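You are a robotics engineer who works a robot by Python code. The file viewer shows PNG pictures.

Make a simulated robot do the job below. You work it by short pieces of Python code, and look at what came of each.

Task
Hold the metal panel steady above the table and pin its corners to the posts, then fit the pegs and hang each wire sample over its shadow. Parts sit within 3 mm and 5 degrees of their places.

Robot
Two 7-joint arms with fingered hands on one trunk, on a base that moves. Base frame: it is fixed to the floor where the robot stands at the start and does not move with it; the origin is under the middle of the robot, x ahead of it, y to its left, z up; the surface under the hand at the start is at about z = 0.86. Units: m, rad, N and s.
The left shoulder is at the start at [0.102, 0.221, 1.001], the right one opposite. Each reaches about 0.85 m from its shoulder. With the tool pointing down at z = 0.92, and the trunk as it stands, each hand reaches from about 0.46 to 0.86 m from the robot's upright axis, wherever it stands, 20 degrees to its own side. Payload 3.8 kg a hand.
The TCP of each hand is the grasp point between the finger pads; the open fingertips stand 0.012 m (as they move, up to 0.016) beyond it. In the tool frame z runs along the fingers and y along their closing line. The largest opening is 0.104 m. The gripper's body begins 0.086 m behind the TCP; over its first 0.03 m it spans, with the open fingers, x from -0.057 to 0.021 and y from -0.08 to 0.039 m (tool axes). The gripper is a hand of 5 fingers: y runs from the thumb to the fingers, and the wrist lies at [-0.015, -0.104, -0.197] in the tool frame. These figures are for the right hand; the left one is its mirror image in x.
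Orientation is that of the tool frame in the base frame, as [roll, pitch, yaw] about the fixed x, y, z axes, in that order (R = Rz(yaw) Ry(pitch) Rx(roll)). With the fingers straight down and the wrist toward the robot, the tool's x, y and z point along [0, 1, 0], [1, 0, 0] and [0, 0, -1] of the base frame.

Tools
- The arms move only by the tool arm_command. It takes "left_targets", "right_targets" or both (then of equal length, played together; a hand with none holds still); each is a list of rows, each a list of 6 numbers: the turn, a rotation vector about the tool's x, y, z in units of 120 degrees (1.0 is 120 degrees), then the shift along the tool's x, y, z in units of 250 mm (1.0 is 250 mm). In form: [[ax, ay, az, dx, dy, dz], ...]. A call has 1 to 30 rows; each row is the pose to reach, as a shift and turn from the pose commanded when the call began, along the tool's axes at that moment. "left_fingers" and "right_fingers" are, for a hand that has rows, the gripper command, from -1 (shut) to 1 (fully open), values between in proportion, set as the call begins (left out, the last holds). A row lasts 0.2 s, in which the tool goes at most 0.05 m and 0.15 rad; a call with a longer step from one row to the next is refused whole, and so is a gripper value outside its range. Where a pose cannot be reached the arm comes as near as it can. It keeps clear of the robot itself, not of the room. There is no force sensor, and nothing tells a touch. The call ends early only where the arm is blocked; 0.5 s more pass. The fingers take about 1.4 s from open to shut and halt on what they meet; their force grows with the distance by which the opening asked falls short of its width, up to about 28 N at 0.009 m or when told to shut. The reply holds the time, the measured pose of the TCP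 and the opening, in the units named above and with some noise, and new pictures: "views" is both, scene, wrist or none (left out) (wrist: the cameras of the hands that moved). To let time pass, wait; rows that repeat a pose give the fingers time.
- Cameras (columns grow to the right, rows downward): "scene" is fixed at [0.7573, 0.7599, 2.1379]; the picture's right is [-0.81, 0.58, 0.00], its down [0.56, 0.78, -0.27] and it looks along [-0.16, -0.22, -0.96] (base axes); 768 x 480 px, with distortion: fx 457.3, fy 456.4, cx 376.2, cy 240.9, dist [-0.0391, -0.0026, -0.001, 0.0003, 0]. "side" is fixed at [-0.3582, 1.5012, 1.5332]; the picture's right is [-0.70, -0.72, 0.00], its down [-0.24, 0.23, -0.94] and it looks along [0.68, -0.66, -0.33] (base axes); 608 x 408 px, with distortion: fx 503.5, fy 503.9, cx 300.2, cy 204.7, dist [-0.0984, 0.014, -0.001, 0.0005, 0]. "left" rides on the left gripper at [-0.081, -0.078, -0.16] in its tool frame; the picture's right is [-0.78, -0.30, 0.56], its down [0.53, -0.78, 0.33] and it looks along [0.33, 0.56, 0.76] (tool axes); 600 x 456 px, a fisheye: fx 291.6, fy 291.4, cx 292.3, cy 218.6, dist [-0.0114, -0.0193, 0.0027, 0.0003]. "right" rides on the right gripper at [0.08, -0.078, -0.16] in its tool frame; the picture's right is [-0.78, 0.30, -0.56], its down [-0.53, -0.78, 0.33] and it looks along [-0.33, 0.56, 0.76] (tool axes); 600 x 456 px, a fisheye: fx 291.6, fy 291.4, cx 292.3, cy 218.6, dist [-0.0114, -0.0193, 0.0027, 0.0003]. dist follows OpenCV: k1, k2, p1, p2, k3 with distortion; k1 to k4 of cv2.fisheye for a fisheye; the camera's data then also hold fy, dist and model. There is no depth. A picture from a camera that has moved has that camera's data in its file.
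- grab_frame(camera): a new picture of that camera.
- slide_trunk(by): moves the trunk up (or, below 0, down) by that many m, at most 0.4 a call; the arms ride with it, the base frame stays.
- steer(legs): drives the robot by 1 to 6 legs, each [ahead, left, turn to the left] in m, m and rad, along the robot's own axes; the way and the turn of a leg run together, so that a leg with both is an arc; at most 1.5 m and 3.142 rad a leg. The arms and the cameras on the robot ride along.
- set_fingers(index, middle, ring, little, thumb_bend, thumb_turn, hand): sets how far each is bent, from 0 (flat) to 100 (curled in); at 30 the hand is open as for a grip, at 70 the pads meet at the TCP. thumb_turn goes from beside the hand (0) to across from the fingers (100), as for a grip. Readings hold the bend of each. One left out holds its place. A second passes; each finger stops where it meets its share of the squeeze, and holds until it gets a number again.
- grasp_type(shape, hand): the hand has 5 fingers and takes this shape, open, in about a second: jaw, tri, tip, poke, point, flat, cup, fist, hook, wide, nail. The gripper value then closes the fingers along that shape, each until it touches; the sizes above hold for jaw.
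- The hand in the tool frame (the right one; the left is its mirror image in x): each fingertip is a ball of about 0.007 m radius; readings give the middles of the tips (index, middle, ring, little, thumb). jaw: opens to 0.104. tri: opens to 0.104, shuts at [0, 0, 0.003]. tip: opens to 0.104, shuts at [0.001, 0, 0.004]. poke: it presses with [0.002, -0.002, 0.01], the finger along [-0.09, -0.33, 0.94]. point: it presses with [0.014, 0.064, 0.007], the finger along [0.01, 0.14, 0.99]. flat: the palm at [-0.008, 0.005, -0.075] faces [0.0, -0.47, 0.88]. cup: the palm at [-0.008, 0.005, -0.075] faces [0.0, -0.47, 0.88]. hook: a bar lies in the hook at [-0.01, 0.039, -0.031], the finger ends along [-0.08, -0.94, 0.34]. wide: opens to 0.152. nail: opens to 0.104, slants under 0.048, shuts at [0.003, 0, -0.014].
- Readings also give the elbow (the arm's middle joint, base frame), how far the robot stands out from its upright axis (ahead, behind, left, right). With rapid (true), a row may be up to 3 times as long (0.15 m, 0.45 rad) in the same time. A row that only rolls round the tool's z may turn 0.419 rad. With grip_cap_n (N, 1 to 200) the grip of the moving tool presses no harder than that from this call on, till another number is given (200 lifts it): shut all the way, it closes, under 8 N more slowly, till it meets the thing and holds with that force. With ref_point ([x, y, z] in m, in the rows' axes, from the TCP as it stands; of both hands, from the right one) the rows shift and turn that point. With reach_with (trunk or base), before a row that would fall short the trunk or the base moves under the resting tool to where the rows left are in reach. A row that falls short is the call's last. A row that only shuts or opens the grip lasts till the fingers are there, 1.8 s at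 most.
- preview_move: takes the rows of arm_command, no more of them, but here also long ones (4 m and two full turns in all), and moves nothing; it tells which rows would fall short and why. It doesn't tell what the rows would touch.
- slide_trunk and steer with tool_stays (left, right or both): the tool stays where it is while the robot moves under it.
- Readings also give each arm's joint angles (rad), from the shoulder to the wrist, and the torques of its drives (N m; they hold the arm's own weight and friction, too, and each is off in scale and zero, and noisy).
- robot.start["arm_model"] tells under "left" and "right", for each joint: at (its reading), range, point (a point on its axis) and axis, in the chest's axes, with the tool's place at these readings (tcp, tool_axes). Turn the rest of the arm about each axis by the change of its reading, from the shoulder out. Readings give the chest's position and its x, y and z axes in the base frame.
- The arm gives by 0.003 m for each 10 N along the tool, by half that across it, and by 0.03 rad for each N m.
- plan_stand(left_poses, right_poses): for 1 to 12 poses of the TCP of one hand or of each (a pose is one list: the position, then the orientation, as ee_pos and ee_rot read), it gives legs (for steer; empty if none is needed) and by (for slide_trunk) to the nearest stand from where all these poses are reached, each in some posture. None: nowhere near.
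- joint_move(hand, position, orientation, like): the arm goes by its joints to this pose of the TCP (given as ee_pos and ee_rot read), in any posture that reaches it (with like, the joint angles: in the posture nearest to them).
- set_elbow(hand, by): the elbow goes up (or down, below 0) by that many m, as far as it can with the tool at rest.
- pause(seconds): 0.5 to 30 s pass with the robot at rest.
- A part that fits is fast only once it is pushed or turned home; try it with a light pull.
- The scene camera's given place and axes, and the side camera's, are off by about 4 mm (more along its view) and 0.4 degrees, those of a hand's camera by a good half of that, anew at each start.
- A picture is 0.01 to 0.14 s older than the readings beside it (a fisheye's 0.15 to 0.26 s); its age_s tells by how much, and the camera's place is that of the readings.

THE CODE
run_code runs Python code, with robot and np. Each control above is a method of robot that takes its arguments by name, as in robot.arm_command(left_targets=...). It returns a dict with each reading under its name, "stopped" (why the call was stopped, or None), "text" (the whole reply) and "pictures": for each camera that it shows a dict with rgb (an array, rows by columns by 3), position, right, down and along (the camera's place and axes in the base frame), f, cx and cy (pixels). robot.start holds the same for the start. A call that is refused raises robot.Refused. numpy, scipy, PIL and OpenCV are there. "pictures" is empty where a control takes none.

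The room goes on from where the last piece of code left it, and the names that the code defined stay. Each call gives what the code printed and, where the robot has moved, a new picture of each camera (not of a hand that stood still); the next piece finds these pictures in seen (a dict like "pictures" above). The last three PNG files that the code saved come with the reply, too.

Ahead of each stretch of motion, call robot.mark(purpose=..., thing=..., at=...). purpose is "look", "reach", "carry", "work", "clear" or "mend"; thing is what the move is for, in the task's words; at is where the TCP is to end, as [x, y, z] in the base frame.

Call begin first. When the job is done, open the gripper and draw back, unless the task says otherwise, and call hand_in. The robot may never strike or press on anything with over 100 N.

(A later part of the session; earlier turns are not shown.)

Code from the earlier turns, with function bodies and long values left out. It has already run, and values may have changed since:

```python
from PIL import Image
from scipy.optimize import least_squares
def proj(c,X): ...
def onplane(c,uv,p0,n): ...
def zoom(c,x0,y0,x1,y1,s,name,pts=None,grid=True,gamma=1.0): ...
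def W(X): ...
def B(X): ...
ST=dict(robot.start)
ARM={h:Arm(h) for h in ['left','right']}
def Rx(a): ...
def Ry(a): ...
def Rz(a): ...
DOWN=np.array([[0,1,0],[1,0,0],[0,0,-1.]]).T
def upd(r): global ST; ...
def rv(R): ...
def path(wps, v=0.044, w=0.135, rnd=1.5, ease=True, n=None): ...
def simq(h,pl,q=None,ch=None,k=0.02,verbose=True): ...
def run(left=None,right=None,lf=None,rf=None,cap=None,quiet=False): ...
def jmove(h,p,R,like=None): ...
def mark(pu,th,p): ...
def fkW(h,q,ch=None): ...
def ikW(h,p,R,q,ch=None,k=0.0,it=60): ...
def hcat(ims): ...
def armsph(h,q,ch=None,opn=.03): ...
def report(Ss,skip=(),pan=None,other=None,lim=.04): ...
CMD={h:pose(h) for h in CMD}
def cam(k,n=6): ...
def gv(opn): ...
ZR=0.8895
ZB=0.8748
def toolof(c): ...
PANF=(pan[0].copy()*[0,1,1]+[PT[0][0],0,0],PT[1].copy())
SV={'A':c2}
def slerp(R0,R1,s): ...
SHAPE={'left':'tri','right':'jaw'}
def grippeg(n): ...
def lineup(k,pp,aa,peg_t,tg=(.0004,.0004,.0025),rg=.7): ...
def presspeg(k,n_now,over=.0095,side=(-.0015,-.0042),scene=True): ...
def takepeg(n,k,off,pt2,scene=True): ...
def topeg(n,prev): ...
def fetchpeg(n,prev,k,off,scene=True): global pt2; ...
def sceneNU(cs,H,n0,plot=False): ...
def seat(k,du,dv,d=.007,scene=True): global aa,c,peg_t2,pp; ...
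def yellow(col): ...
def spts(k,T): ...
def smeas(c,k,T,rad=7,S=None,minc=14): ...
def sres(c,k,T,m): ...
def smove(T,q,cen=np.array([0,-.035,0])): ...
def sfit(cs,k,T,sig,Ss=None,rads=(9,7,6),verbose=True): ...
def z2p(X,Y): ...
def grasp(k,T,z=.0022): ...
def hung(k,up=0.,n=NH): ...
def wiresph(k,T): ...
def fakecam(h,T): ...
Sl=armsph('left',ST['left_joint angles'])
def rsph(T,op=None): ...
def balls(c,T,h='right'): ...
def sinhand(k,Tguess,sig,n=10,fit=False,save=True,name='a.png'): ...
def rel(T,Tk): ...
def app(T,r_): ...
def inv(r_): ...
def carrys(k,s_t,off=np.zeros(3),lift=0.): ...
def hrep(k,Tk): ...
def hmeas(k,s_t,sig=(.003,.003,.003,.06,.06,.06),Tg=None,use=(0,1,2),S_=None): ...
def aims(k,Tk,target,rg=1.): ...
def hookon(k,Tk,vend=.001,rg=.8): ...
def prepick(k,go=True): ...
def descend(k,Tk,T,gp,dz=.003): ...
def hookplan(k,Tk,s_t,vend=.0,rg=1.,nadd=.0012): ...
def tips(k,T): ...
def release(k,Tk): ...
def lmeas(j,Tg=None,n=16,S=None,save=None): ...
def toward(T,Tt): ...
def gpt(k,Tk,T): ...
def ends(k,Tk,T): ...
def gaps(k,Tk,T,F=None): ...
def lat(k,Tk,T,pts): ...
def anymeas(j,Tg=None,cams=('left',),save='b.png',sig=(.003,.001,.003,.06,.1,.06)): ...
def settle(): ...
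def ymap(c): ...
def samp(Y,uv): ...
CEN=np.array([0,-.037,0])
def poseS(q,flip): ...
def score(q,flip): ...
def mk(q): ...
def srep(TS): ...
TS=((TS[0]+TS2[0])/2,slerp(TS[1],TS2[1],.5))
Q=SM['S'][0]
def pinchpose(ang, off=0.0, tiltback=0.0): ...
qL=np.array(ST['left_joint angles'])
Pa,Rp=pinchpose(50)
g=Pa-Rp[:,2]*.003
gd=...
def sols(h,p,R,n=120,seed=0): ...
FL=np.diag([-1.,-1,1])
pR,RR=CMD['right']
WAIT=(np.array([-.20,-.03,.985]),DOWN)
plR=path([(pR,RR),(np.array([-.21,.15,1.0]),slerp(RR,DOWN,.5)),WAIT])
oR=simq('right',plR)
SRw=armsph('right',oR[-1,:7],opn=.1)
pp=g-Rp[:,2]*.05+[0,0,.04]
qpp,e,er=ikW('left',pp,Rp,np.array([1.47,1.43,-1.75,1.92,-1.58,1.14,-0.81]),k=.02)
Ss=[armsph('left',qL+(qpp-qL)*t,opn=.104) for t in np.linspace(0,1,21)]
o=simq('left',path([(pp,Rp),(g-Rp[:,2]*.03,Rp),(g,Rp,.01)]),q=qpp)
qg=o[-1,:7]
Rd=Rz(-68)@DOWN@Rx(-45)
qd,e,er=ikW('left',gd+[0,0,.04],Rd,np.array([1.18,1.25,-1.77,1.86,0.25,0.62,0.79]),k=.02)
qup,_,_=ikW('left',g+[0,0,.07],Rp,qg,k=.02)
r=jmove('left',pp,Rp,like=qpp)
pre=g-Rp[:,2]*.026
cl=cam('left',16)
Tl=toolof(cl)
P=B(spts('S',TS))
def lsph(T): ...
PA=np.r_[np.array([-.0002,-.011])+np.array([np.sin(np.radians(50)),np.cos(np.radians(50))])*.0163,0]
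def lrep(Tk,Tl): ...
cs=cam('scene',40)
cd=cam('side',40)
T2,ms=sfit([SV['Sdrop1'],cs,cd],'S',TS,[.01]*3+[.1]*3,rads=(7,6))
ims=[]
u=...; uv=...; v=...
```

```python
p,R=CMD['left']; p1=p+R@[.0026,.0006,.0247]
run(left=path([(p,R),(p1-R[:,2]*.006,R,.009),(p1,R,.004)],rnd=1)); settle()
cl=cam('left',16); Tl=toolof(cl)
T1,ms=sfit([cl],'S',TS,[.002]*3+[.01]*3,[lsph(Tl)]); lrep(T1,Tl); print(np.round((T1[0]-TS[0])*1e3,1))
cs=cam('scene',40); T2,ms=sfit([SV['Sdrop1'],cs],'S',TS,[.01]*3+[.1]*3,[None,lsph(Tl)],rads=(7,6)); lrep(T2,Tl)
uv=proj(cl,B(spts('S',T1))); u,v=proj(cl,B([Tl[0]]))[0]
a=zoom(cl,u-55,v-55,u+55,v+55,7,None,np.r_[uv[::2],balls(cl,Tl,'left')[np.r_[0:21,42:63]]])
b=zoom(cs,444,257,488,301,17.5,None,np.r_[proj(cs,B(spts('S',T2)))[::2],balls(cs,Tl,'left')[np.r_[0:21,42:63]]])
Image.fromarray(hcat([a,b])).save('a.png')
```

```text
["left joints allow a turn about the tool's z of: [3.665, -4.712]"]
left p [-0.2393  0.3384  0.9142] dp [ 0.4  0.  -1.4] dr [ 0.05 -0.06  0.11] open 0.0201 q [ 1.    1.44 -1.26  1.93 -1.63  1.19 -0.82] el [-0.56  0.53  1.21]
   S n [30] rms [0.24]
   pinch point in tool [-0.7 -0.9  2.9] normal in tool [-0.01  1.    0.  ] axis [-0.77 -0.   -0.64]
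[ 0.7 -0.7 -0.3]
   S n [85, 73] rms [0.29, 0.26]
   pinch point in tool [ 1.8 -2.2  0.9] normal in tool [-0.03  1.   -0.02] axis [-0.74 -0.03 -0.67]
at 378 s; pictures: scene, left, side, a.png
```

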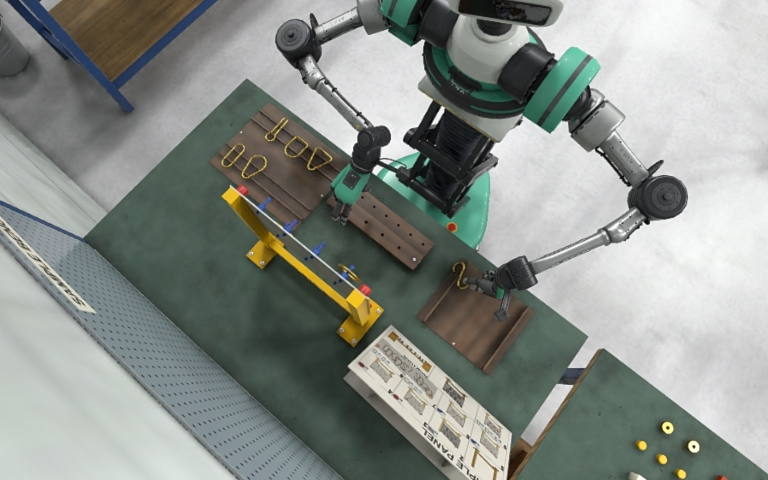

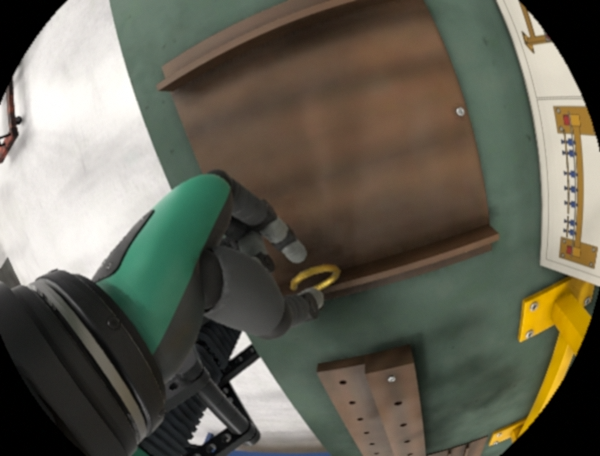

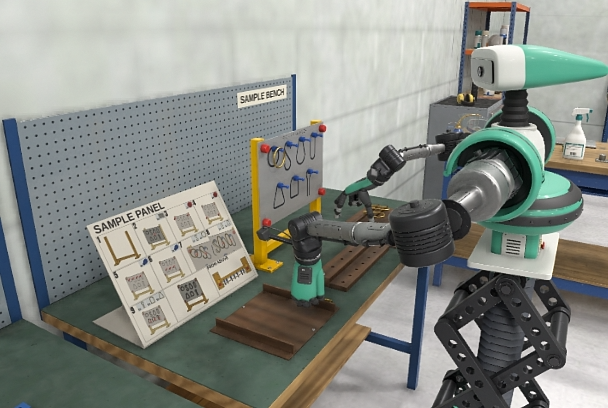

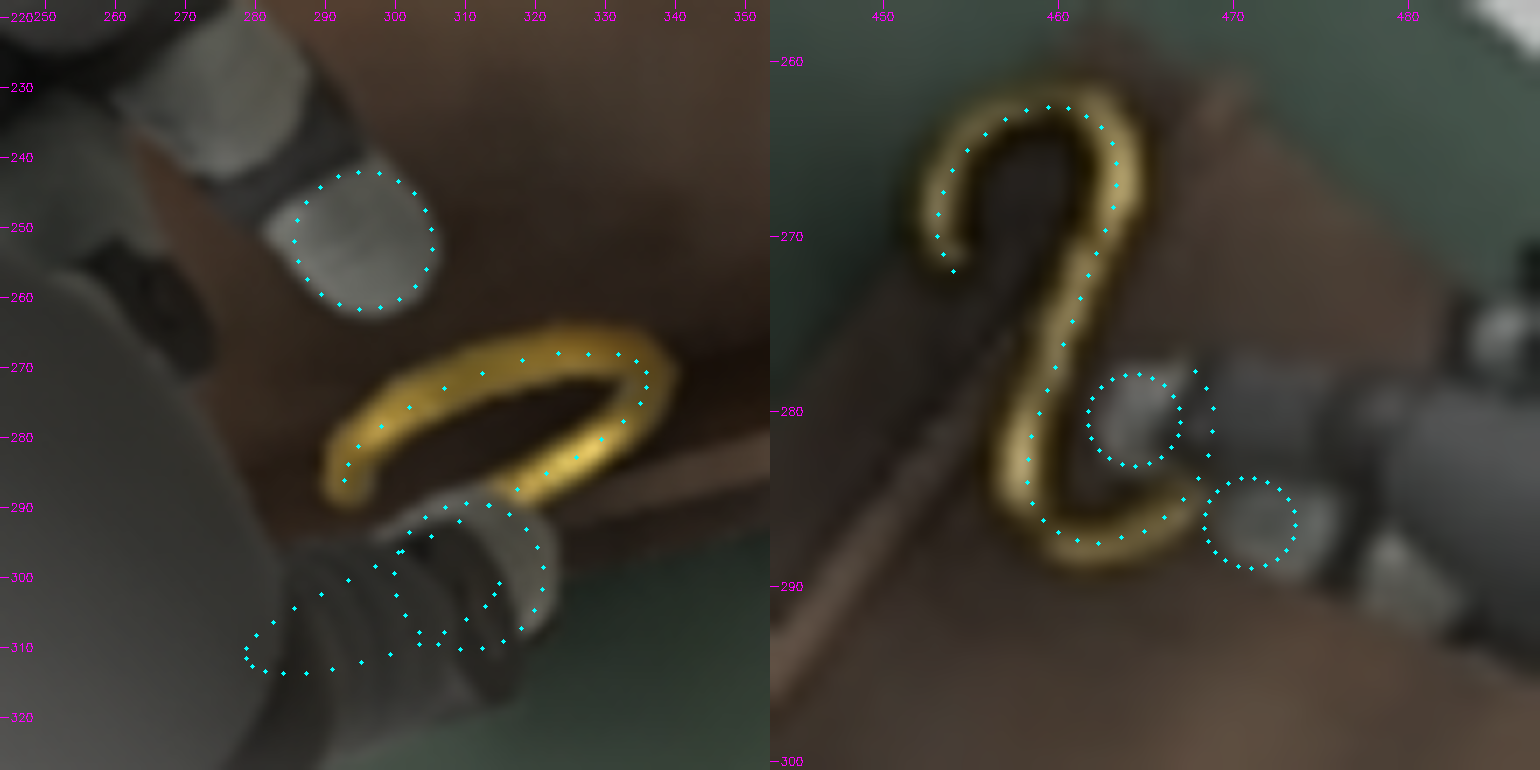

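```python
run(left=[CMD['left']],lf=-1,cap=6); settle()
print(ST['left_fingertips'],ST['left_opening'])
def lview(Tg,sig=[.002]*3+[.15]*3,extra=()):
    cl=cam('left',16); Tl=toolof(cl); cs=cam('scene',30); SA=np.r_[lsph(Tl),armsph('left',ST['left_joint angles'],opn=.01)[-22:]]
    cc=[cl,cs]+[cam(e,12) for e in extra]
    T1,ms=sfit(cc,'S',Tg,sig,[lsph(Tl)]+[SA]*(len(cc)-1)); lrep(T1,Tl); srep(T1); ims=[]
    for c_ in cc:
        uv=proj(c_,B(spts('S',T1))); u,v=uv.mean(0); w=max(np.ptp(uv,axis=0).max()*.8,22)
        ims.append(zoom(c_,u-w,v-w,u+w,v+w,280/w,None,uv[::3]))
    Image.fromarray(hcat(ims)).save('a.png'); return T1,Tl
T1,Tl=lview(TS)
```

```text
["left joints allow a turn about the tool's z of: [3.665, -4.712]"]
left p [-0.2394  0.3386  0.9143] dp [ 0.3  0.2 -1.3] dr [ 0.05 -0.06  0.11] open 0.0001 q [ 1.    1.44 -1.26  1.93 -1.63  1.19 -0.82] el [-0.56  0.53  1.21]
[[-0.0029, 0.0036, 0.004], [0.0086, -0.0045, -0.0532], [0.0248, -0.0056, -0.0609], [0.0368, -0.0079, -0.0662], [-0.0003, -0.0045, 0.0028]] 0.0001
   S n [22, 11] rms [0.21, 1.08]
   pinch point in tool [ 1.8 -6.1 -6. ] normal in tool [-0.14  0.99 -0.01] axis [-0.56 -0.09 -0.82]
top [-0.2256  0.339   0.9231] bottom [-0.2585  0.2807  0.8698] centre [-0.2412  0.3096  0.8962] lowest [-0.2507  0.2799  0.8682] 76 normal [-0.068  0.694 -0.717] axis [0.381 0.682 0.624]
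at 381 s; pictures: scene, left, side, a.png
```

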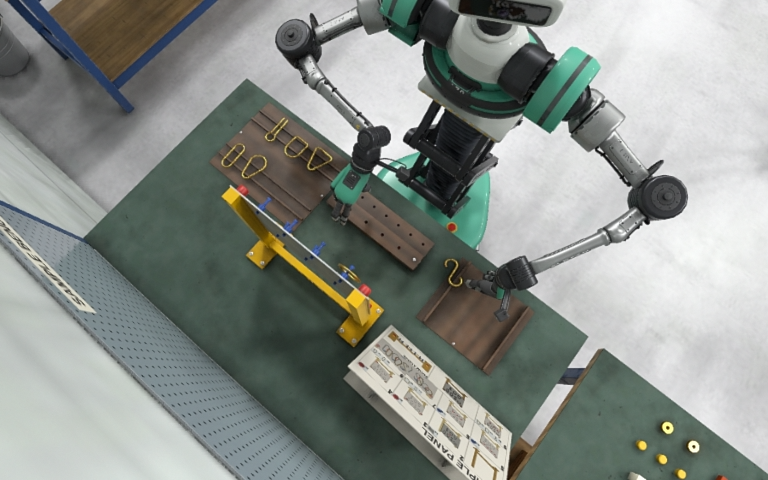

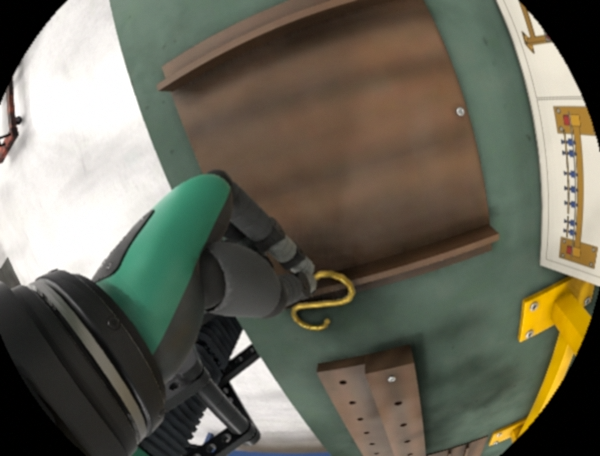

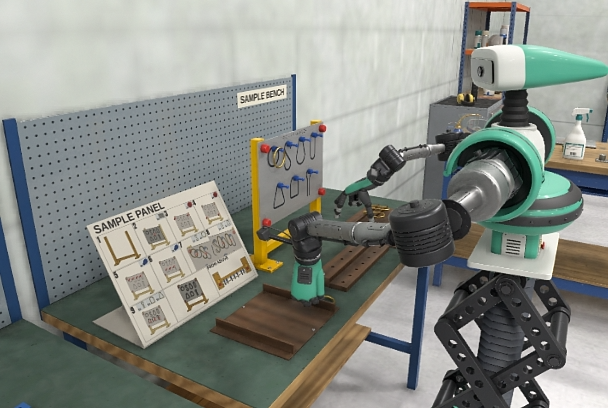

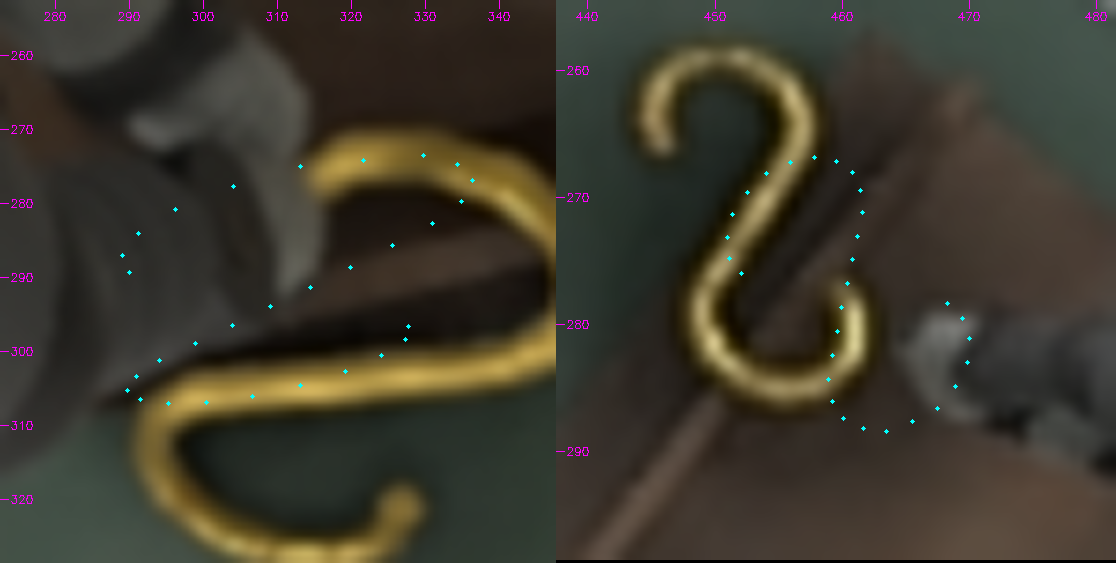

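```python
cl=cam('left',16); Tl=toolof(cl); cs=cam('scene',40); cd=cam('side',30)
idx=[0,15,32,58,72,88]; pxs=np.array([(460.5,277),(456,285),(449,277),(456,266.5),(450,259),(446,266)],float)
R0=Rx(25)@Rz(-40)@Ry(180); p0=np.array([-.24,.285,.88])-R0@CEN
def f(q):
    P=spts('S',mk(q)); return np.r_[(proj(cs,B(P[idx]))-pxs).ravel(),(proj(cl,B(P[[0,88]]))-[(316,278),(327,321)]).ravel()*.5,(P[:,2].min()-.8645)*1000]
r=least_squares(f,np.r_[p0,rv(R0)]); print(r.cost); TS=mk(r.x); srep(TS)
TS,ms=sfit([cl,cs],'S',TS,[.005]*3+[.2]*3,[lsph(Tl),None]); srep(TS); lrep(TS,Tl)
ims=[]
for c_ in (cl,cs,cd):
    uv=proj(c_,B(spts('S',TS))); u,v=uv.mean(0); w=max(np.ptp(uv,axis=0).max()*.8,22)
    ims.append(zoom(c_,u-w,v-w,u+w,v+w,280/w,None,uv[::3]))
Image.fromarray(hcat(ims)).save('a.png')
P=spts('S',TS); print(np.round(P[::4],4))
```

```text
8.557764656079458
top [-0.2155  0.3151  0.8888] bottom [-0.2731  0.2567  0.8644] centre [-0.2437  0.2852  0.8767] lowest [-0.2763  0.2639  0.8639] 68 normal [ 0.318  0.081 -0.945] axis [0.67  0.686 0.284]
   S n [81, 64] rms [0.25, 0.54]
top [-0.2176  0.3141  0.889 ] bottom [-0.2729  0.2549  0.8617] centre [-0.2446  0.2838  0.8754] lowest [-0.2751  0.2583  0.8616] 70 normal [ 0.287  0.167 -0.943] axis [0.644 0.695 0.319]
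   pinch point in tool [-1.   6.4 34.6] normal in tool [-0.32  0.74  0.59] axis [-0.82  0.09 -0.57]
[[-0.2423  0.3095  0.8807]
 [-0.2374  0.3154  0.8832]
 [-0.2304  0.3179  0.8858]
 [-0.2228  0.3168  0.8879]
 [-0.2164  0.3125  0.8891]
 [-0.2126  0.3054  0.889 ]
 [-0.2123  0.2976  0.8877]
 [-0.2155  0.2907  0.8855]
 [-0.2218  0.2864  0.8828]
 [-0.2292  0.2849  0.8803]
 [-0.2368  0.2842  0.8779]
 [-0.2445  0.2836  0.8754]
 [-0.2521  0.283   0.873 ]
 [-0.2598  0.2824  0.8706]
 [-0.2672  0.2809  0.868 ]
 [-0.2735  0.2768  0.8654]
 [-0.2767  0.2698  0.8632]
 [-0.2765  0.262   0.8619]
 [-0.2729  0.2549  0.8617]
 [-0.2664  0.2504  0.8629]
 [-0.2589  0.2493  0.865 ]
 [-0.2517  0.2518  0.8676]
 [-0.2471  0.2577  0.8701]]
at 381 s; pictures: a.png
```

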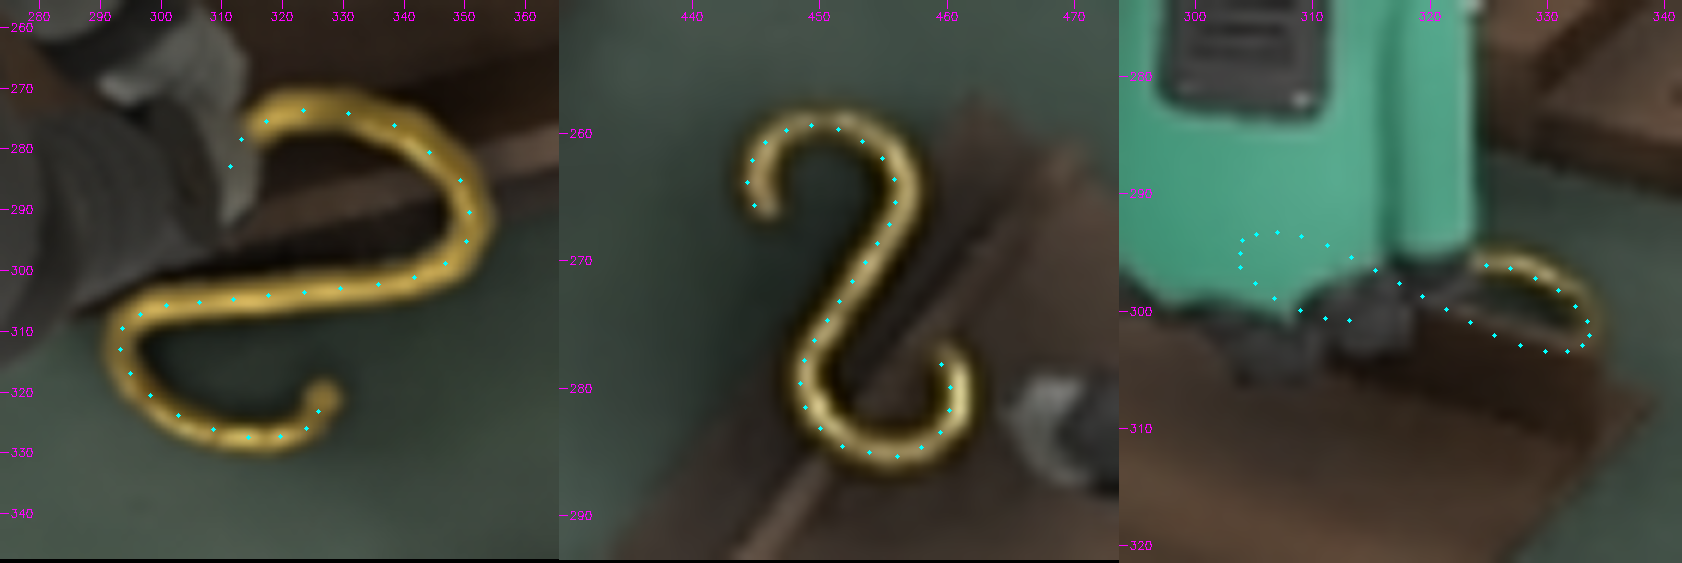

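```python
SV['Sdrop3']=cl
# rail edges from this camera, for the clearances
for uv in [(350,283),(350,288),(480,238),(480,244)]: print(uv,np.round(W(onplane(cl,uv,[0,0,.886],[0,0,1])[0]),4))
P=spts('S',TS); iw=np.argmax(P[:30]@np.array([.12,1,0])); Pw=P[iw]; tw=P[iw+2]-P[iw-2]; tw/=np.linalg.norm(tw); print(iw,Pw,tw,Q[iw])
PA=np.r_[Q[iw],0]
def posefrom(tw,slope):
    hdir=np.array([tw[1],-tw[0],0]); hdir/=np.linalg.norm(hdir)
    z=hdir*np.cos(np.radians(slope))+np.array([0,0,-np.sin(np.radians(slope))]); y=np.array([0,0,1.])-z*z[2]; y/=np.linalg.norm(y)
    return np.c_[np.cross(y,z),y,z]
qL=np.array(ST['left_joint angles'])
for slope in (40,44):
    Ru=posefrom(tw,slope); gu=Pw-Ru[:,2]*.002
    q,e,er=ikW('left',gu,Ru,np.array([0.72,1.28,-1.27,1.29,0,1.28,.96]),k=.02); S=armsph('left',q,opn=.014)
    print(slope,np.round(Ru[:,2],2),np.round(q,2),e,'m %.2f'%ARM['left'].margin(q),'lowest',np.round(np.sort(S[:,2]-S[:,3])[:5],3),np.argsort(S[:,2]-S[:,3])[:5])
    i=np.argsort(S[:,2]-S[:,3])[:5]; print(np.round(S[i],3)); report([S],pan=PANF,lim=.06)
    sR=rel((gu,Ru),TS)
    for hy in (-45,-65):
        Rd=Rz(hy)@DOWN@Rx(-90)@FL; Tk_=app((np.zeros(3),Rd),sR); P_=spts('S',Tk_)
        qd,e,er=ikW('left',np.array([-.235,.17,.94]),Rd,np.array([1.78,1.07,-2.07,2.12,-1.63,0.92,-0.21]),k=.02)
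        print('  lay',hy,'normal',np.round(Tk_[1][:,2],2),'axis',np.round(Tk_[1][:,1],2),'low',np.round(P_[P_[:,2].argmin()],3),'q',np.round(qd,2),e<1e-3,'m %.2f'%ARM['left'].margin(qd))
```

```text
(350, 283) [-0.2113  0.3036  0.886 ]
(350, 288) [-0.2126  0.299   0.886 ]
(480, 238) [-0.1012  0.3073  0.886 ]
(480, 244) [-0.1017  0.3021  0.886 ]
10 [-0.2265498   0.31794035  0.88695058] [ 0.95429716 -0.1356617   0.26629464] [0.00999474 0.00200645]
40 [-0.11 -0.76 -0.64] [ 0.92  0.76 -1.28  0.53 -0.34  1.9   0.98] 1.3842060380637818e-07 m 0.10 lowest [0.868 0.871 0.88  0.883 0.889] [20 21 26 22 24]
[[-0.225  0.326  0.876  0.008]
 [-0.222  0.349  0.882  0.011]
 [-0.181  0.533  0.935  0.055]
 [-0.218  0.381  0.896  0.013]
 [-0.192  0.452  0.931  0.042]]
clear: {'holder': (-20, 0), 'table': (6, 0)}
  lay -45 normal [ 0.13 -0.5   0.85] axis [-0.95  0.19  0.26] low [ 0.065 -0.036 -0.03 ] q [ 0.89  1.4  -1.54  2.27 -2.77  0.28  0.73] True m 0.09
  lay -65 normal [-0.05 -0.52  0.85] axis [-0.83  0.5   0.26] low [ 0.049 -0.056 -0.03 ] q [ 1.24  1.37 -1.81  2.07 -0.99  0.32 -1.16] True m 0.44
44 [-0.1  -0.71 -0.69] [ 0.92  0.84 -1.28  0.69 -0.38  1.8   1.01] 5.086237738113039e-07 m 0.21 lowest [0.869 0.873 0.888 0.889 0.889] [20 21 22  0  5]
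[[-0.225  0.327  0.876  0.008]
 [-0.222  0.35   0.884  0.011]
 [-0.218  0.38   0.901  0.013]
 [-0.237  0.308  0.896  0.007]
 [-0.219  0.306  0.896  0.007]]
clear: {'holder': (-19, 0), 'table': (6, 0)}
  lay -45 normal [ 0.17 -0.54  0.82] axis [-0.93  0.17  0.31] low [ 0.063 -0.034 -0.035] q [ 0.89  1.4  -1.54  2.27 -2.77  0.28  0.73] True m 0.09
  lay -65 normal [-0.02 -0.57  0.82] axis [-0.82  0.48  0.31] low [ 0.048 -0.054 -0.035] q [ 1.24  1.37 -1.81  2.07 -0.99  0.32 -1.16] True m 0.44
at 381 s; pictures: none, as the robot has not moved
```

```python
Pw=P[9]*.5+P[10]*.5; PA=np.r_[(Q[9]+Q[10])/2,0]
Ru=posefrom(np.array([1,.03,0]),46); gu=Pw-Ru[:,2]*.002
def jpath(h,qs,n):
    qs=np.array(qs); out=[]
    for t in (1-np.cos(np.arange(1,n+1)/n*np.pi))/2*.5+np.arange(1,n+1)/n*.5:
        q=qs[0]+(qs[1]-qs[0])*t; p_,R_,_=fkW(h,q); out.append((p_,R_))
    return out
p,R=CMD['left']; a=p-R[:,2]*.02+[0,0,.03]; b=gu-Ru[:,2]*.04+[0,0,.02]; pre=gu-Ru[:,2]*.024
qa,_,_=ikW('left',a,R,qL,k=.02); qb,e,_=ikW('left',b,Ru,np.array([0.8,1.1,-1.27,1.0,-.2,1.5,1.0]),k=.02); print(np.round(qa,2),np.round(qb,2),e)
mid=[fkW('left',qa+(qb-qa)*t)[:2] for t in np.linspace(0,1,7)[1:-1]]
for m_ in mid: print(np.round(m_[0],3),np.round(m_[1][:,2],2))
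# keep the tool point on a short, raised line; take the turn from the joint path
wps=[(p,R),(a,R)]+[(a+(b-a)*t+[0,0,.02*np.sin(np.pi*t)],m_[1]) for t,m_ in zip(np.linspace(0,1,7)[1:-1],mid)]+[(b,Ru),(pre,Ru,.012)]
pl=path(wps,rnd=1.2); o=simq('left',pl); print(len(pl),o[:,12].min())
report([armsph('left',q[:7],opn=.016) for q in o],pan=PANF,other=wiresph('S',TS),lim=.06)
```

```text
[ 1.01  1.5  -1.17  1.97 -1.55  1.28 -0.85] [ 0.87  1.13 -1.22  1.06 -0.28  1.57  1.11] 7.0953591716621e-08
[-0.24   0.355  0.942] [ 0.36 -0.69 -0.63]
[-0.239  0.355  0.928] [ 0.44 -0.61 -0.66]
[-0.239  0.354  0.919] [ 0.43 -0.54 -0.73]
[-0.239  0.35   0.917] [ 0.32 -0.52 -0.79]
[-0.236  0.347  0.923] [ 0.17 -0.58 -0.8 ]
[ 1.04  1.48 -1.18  1.9  -1.42  1.34 -0.65] err 0.000 0.00 elbow [-0.57  0.53  1.23] m 0.62
[ 1.04  1.43 -1.16  1.77 -1.19  1.43 -0.28] err 0.000 0.00 elbow [-0.56  0.53  1.22] m 0.58
[ 1.02  1.37 -1.16  1.63 -0.98  1.48  0.08] err 0.000 0.00 elbow [-0.55  0.53  1.21] m 0.52
[ 1.    1.31 -1.17  1.47 -0.77  1.52  0.43] err 0.000 0.00 elbow [-0.54  0.52  1.2 ] m 0.49
[ 0.95  1.23 -1.19  1.28 -0.55  1.54  0.76] err 0.000 0.00 elbow [-0.52  0.51  1.18] m 0.47
[ 0.87  1.14 -1.21  1.08 -0.31  1.57  1.08] err 0.000 0.00 elbow [-0.51  0.5   1.15] m 0.43
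[ 0.82  1.06 -1.21  0.99 -0.3   1.57  1.07] err 0.000 0.00 elbow [-0.5   0.49  1.13] m 0.44
28 0.43298944850567067
clear: {'holder': (-3, 27), 'arm': (16, 27), 'table': (23, 27)}
at 381 s; pictures: none, as the robot has not moved
```

```python
mark('mend','wire sample (S hook)',gu)
run(left=pl,lf=gv(.015)); settle(); print(ST['left_fingertips'],ST['left_opening'])
def lview2(TS,n=16):
    cl=cam('left',n); Tl=toolof(cl); cs=cam('scene',40)
    T1,ms=sfit([cl],'S',TS,[.002]*3+[.01]*3,[lsph(Tl)]); lrep(T1,Tl); print('   shift',np.round((T1[0]-TS[0])*1e3,1)); lrep(TS,Tl)
    uv=proj(cl,B(spts('S',T1))); u,v=proj(cl,B([Tl[0]]))[0]*.5+uv.mean(0)*.5; sel=np.r_[0:21,42:63]
    a=zoom(cl,u-60,v-60,u+60,v+60,6.4,None,np.r_[uv[::2],balls(cl,Tl,'left')[sel]])
    b=zoom(cs,436,252,480,296,17.5,None,np.r_[proj(cs,B(spts('S',TS)))[::2],balls(cs,Tl,'left')[sel]])
    Image.fromarray(hcat([a,b])).save('a.png'); return T1,Tl,cl
T1,Tl,cl=lview2(TS)
```

```text
["left joints allow a turn about the tool's z of: [4.189, -1.571]"]
left p [-0.2278  0.3379  0.9053] dp [ 0.2  1.8 -0.1] dr [-0.1   0.11  0.04] open 0.0148 q [ 0.88  1.07 -1.3   0.99 -0.25  1.56  1.05] el [-0.5   0.49  1.14]
[[-0.0002, 0.0143, 0.0034], [0.0092, -0.0022, -0.0476], [0.0247, -0.0074, -0.0552], [0.0359, -0.0077, -0.0616], [0.0001, -0.0153, 0.0034]] 0.0148
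   S n [34] rms [0.26]
   pinch point in tool [-3.5  0.7 25.4] normal in tool [ 0.28 -0.77  0.57] axis [ 0.67 -0.27 -0.69]
   shift [-1.9  0.8  0.3]
   pinch point in tool [-1.7  1.  26.3] normal in tool [ 0.29 -0.77  0.57] axis [ 0.66 -0.27 -0.7 ]
at 388 s; pictures: scene, left, side, a.png
```

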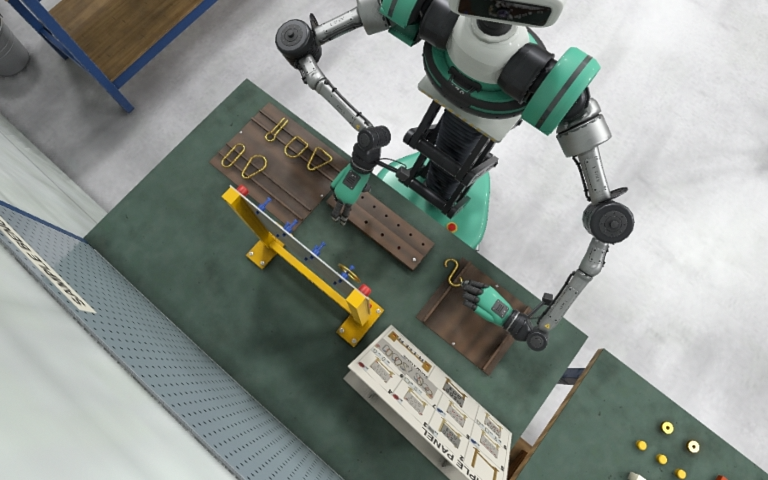

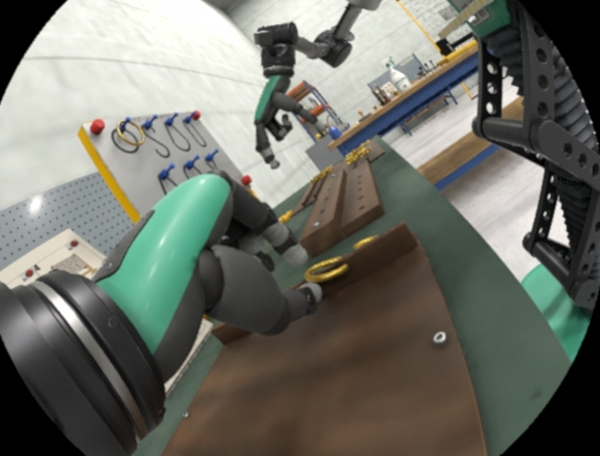

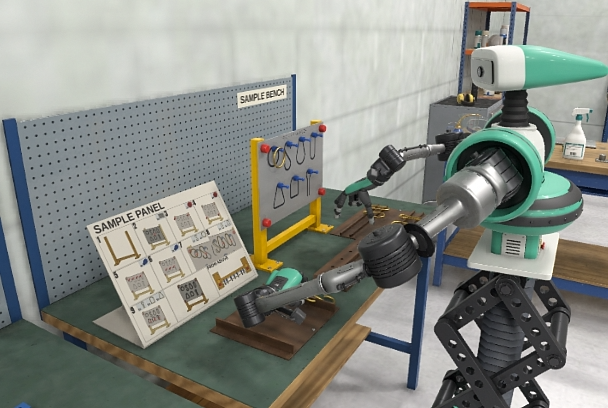

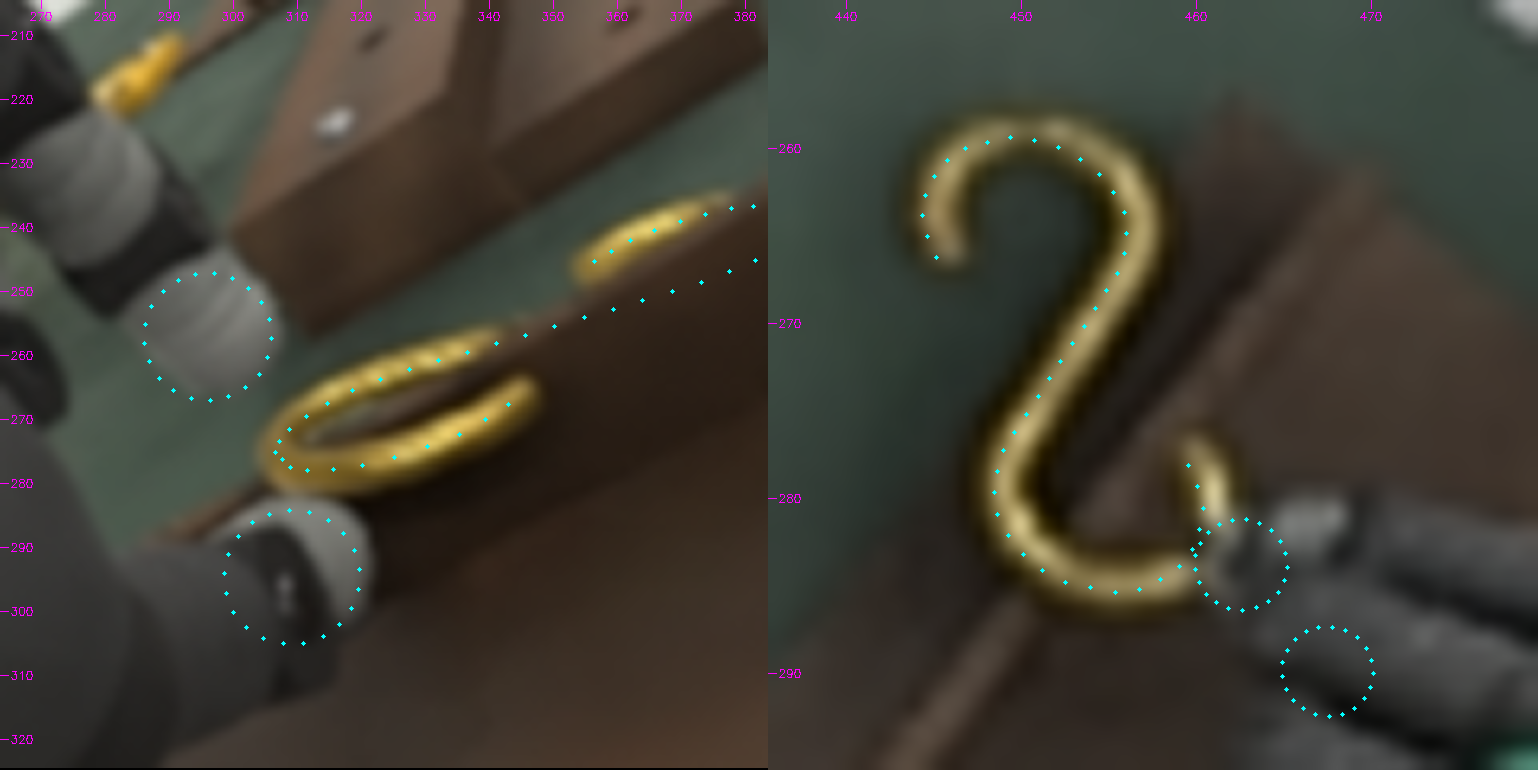

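```python
p,R=CMD['left']; p1=p+R@[-.0027,.003,.024]
run(left=path([(p,R),(p1-R[:,2]*.008,R,.008),(p1,R,.003)],rnd=1)); settle(); print(ST['left_fingertips'],ST['left_opening'])
T1,Tl,cl=lview2(TS)
```

```text
["left joints allow a turn about the tool's z of: [4.189, -1.396]"]
left p [-0.2305  0.3166  0.8907] dp [-0.4 -0.6  0.5] dr [ 0.02 -0.06 -0.01] open 0.0148 q [ 0.85  1.05 -1.31  1.03 -0.25  1.5   1.03] el [-0.5   0.49  1.13]
[[-0.0002, 0.0143, 0.0034], [0.0092, -0.0022, -0.0476], [0.0247, -0.0074, -0.0552], [0.0359, -0.0077, -0.0616], [0.0001, -0.0153, 0.0034]] 0.0148
   S n [24] rms [0.24]
   pinch point in tool [-0.6 -3.4  2. ] normal in tool [ 0.29 -0.76  0.58] axis [ 0.67 -0.27 -0.69]
   shift [-0.6 -0.1  1. ]
   pinch point in tool [ 0.  -4.1  2.7] normal in tool [ 0.29 -0.77  0.57] axis [ 0.66 -0.26 -0.7 ]
at 390 s; pictures: scene, left, side, a.png
```

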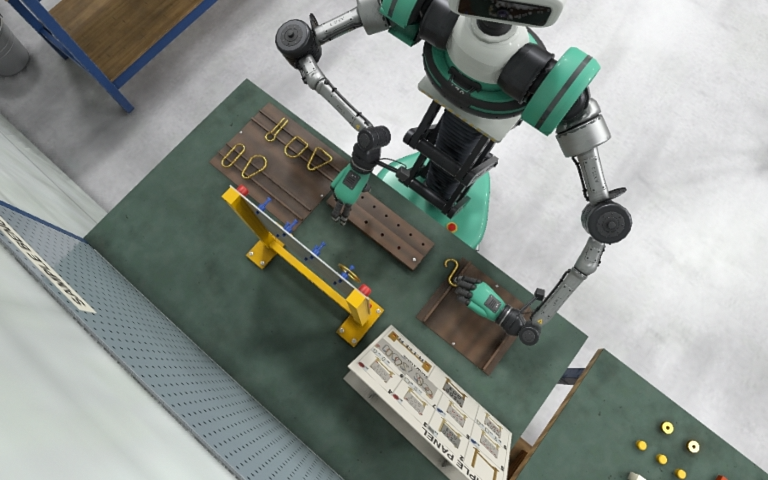

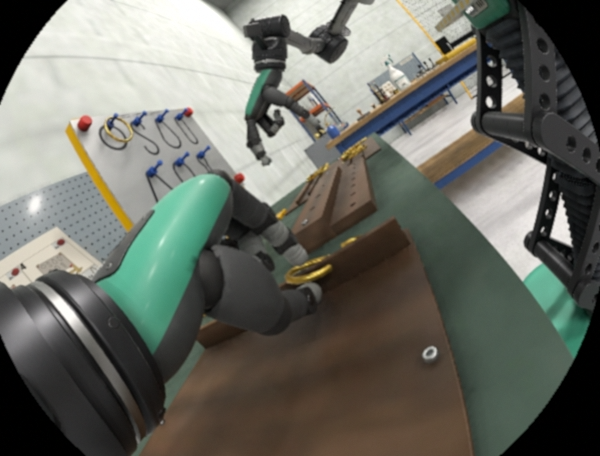

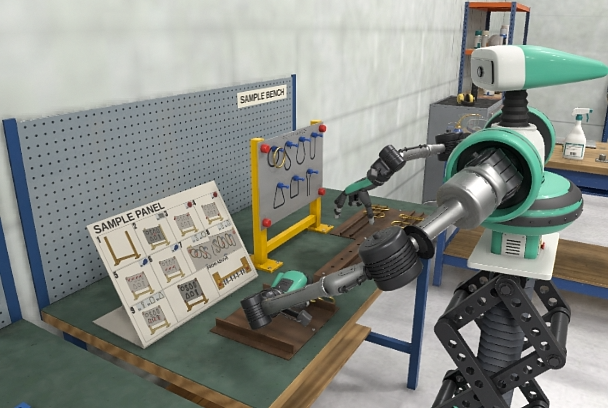

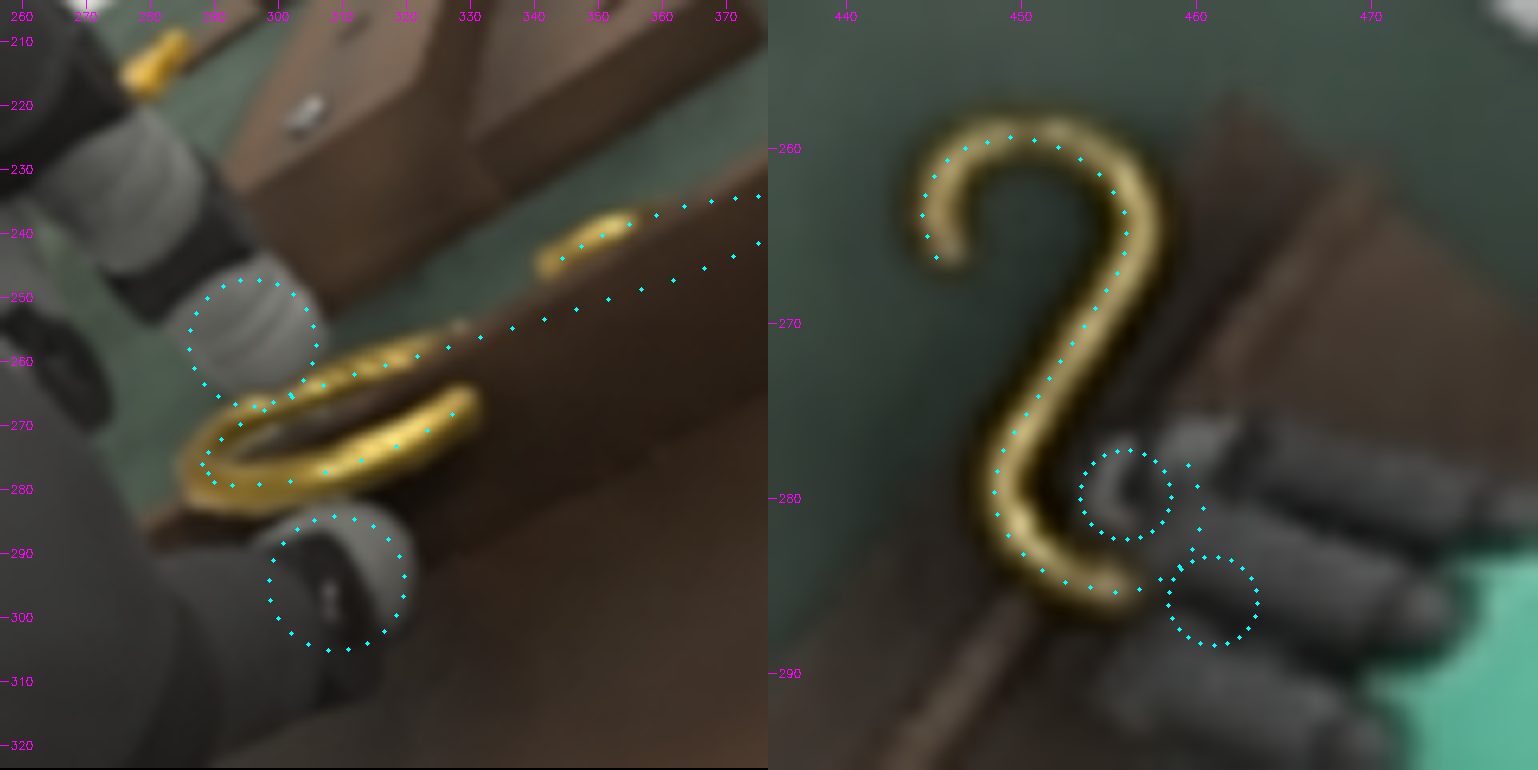

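```python
p,R=CMD['left']; p1=p+R@[0,-.002,-.0005]
run(left=[(p1,R)]); settle()
T1,Tl,cl=lview2(TS); w_=Tl[1].T@(T1[0]+T1[1]@PA-Tl[0])*1e3
if 1<w_[2]<3.8 and abs(w_[1])<3:
    run(left=[CMD['left']],lf=-1,cap=7); settle(); print(ST['left_fingertips'],ST['left_opening'])
    T1,Tl=lview(T1,[.002]*3+[.08]*3)
```

```text
["left joints allow a turn about the tool's z of: [4.189, -1.571]"]
left p [-0.2303  0.3201  0.8897] dp [-0.1  1.1  0.5] dr [-0.04 -0.    0.16] open 0.0148 q [ 0.85  1.05 -1.31  1.01 -0.25  1.52  1.02] el [-0.5   0.48  1.13]
   S n [20] rms [0.26]
   pinch point in tool [-0.4 -0.7  2.1] normal in tool [ 0.28 -0.76  0.58] axis [ 0.67 -0.28 -0.69]
   shift [-1.1 -0.1  0.5]
   pinch point in tool [ 0.7 -1.1  2.4] normal in tool [ 0.29 -0.77  0.57] axis [ 0.67 -0.26 -0.7 ]
["left joints allow a turn about the tool's z of: [4.189, -1.571]"]
left p [-0.2302  0.3197  0.8898] dp [0.1 0.7 0.6] dr [ 0.02  0.06 -0.13] open 0.0007 q [ 0.85  1.05 -1.31  1.01 -0.25  1.52  1.02] el [-0.5   0.48  1.13]
[[-0.001, 0.008, 0.0039], [0.0095, -0.0027, -0.0541], [0.0249, -0.0074, -0.0604], [0.0355, -0.0086, -0.0673], [-0.0003, -0.0086, 0.0029]] 0.0002
   S n [15, 53] rms [1.11, 0.84]
   pinch point in tool [ 0.7 -1.2 -2. ] normal in tool [-0.05 -0.88  0.48] axis [ 0.58 -0.42 -0.7 ]
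top [-0.2168  0.3196  0.8887] bottom [-0.2648  0.2512  0.8705] centre [-0.24    0.2849  0.8794] lowest [-0.2515  0.2483  0.8689] 79 normal [-0.054  0.292 -0.955] axis [0.558 0.802 0.214]
at 392 s; pictures: scene, left, side, a.png
```

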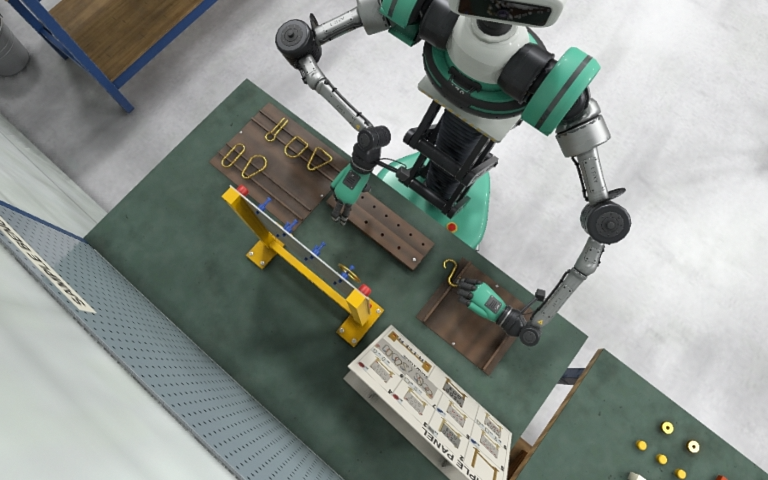

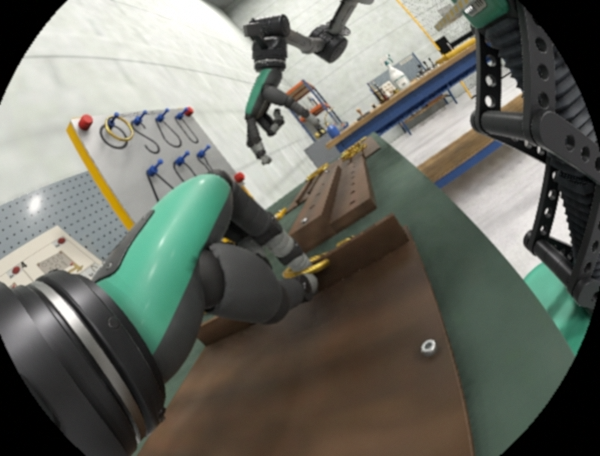

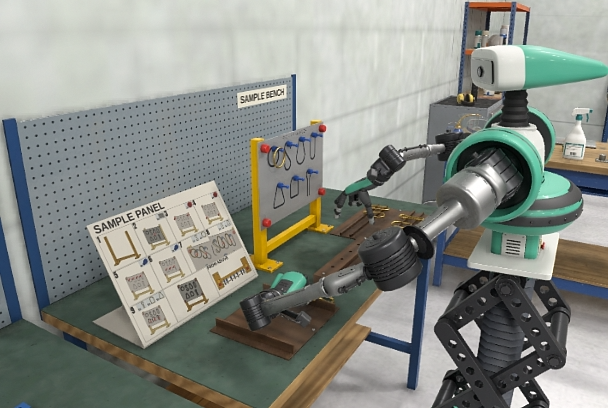

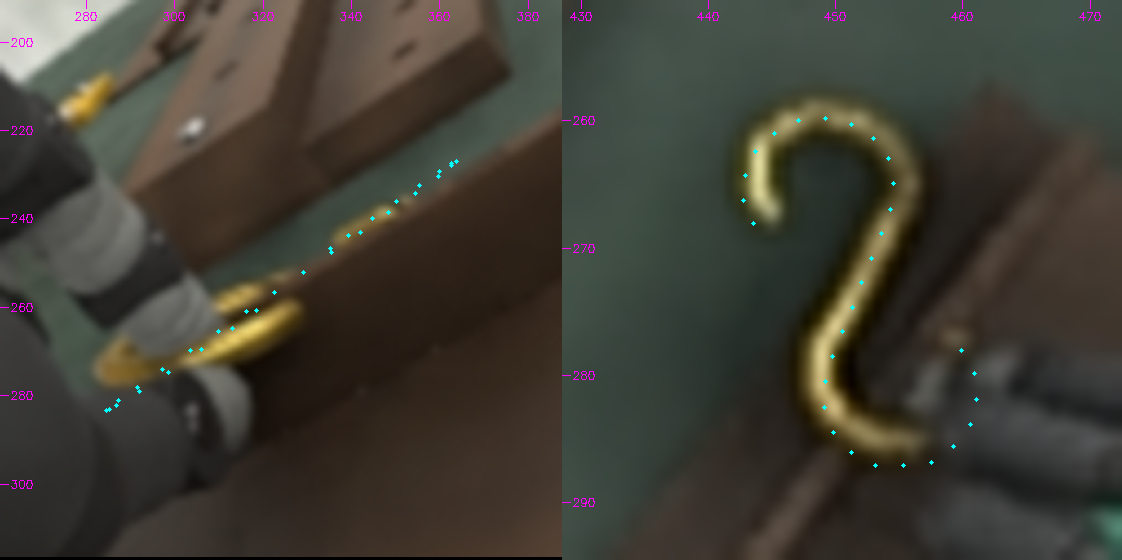

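```python
p,R=CMD['left']; p1=p+[0,0,.045]
mark('mend','wire sample (S hook)',[-.235,.17,.94])
run(left=path([(p,R),(p1,R,.007)],rnd=1)); settle(); print(ST['left_fingertips'],ST['left_opening'])
cl=cam('left',16); Tl=toolof(cl); cs=cam('scene',30); cd=cam('side',20); cr_=cam('right',10)
u,v=proj(cl,B([Tl[0]]))[0]; us,vs=proj(cs,B([Tl[0]]))[0]; ud,vd=proj(cd,B([Tl[0]]))[0]
Image.fromarray(hcat([zoom(cl,u-50,v-70,u+90,v+70,4,None),zoom(cs,us-30,vs-32,us+20,vs+18,11.2,None),zoom(cd,ud-20,vd-20,ud+30,vd+30,11.2,None)])).save('a.png')
```

```text
["left joints allow a turn about the tool's z of: [4.363, -1.396]"]
left p [-0.2291  0.3186  0.9354] dp [ 1.1 -0.4  1.2] dr [ 0.02  0.06 -0.13] open 0.0002 q [ 0.89  1.15 -1.28  1.17 -0.25  1.47  1.11] el [-0.51  0.5   1.16]
[[-0.0011, 0.0055, 0.0035], [0.0092, -0.0019, -0.0587], [0.0254, -0.0056, -0.0651], [0.0368, -0.0056, -0.0712], [0.0003, -0.0075, 0.0029]] 0.0002
at 395 s; pictures: scene, left, side, a.png
```

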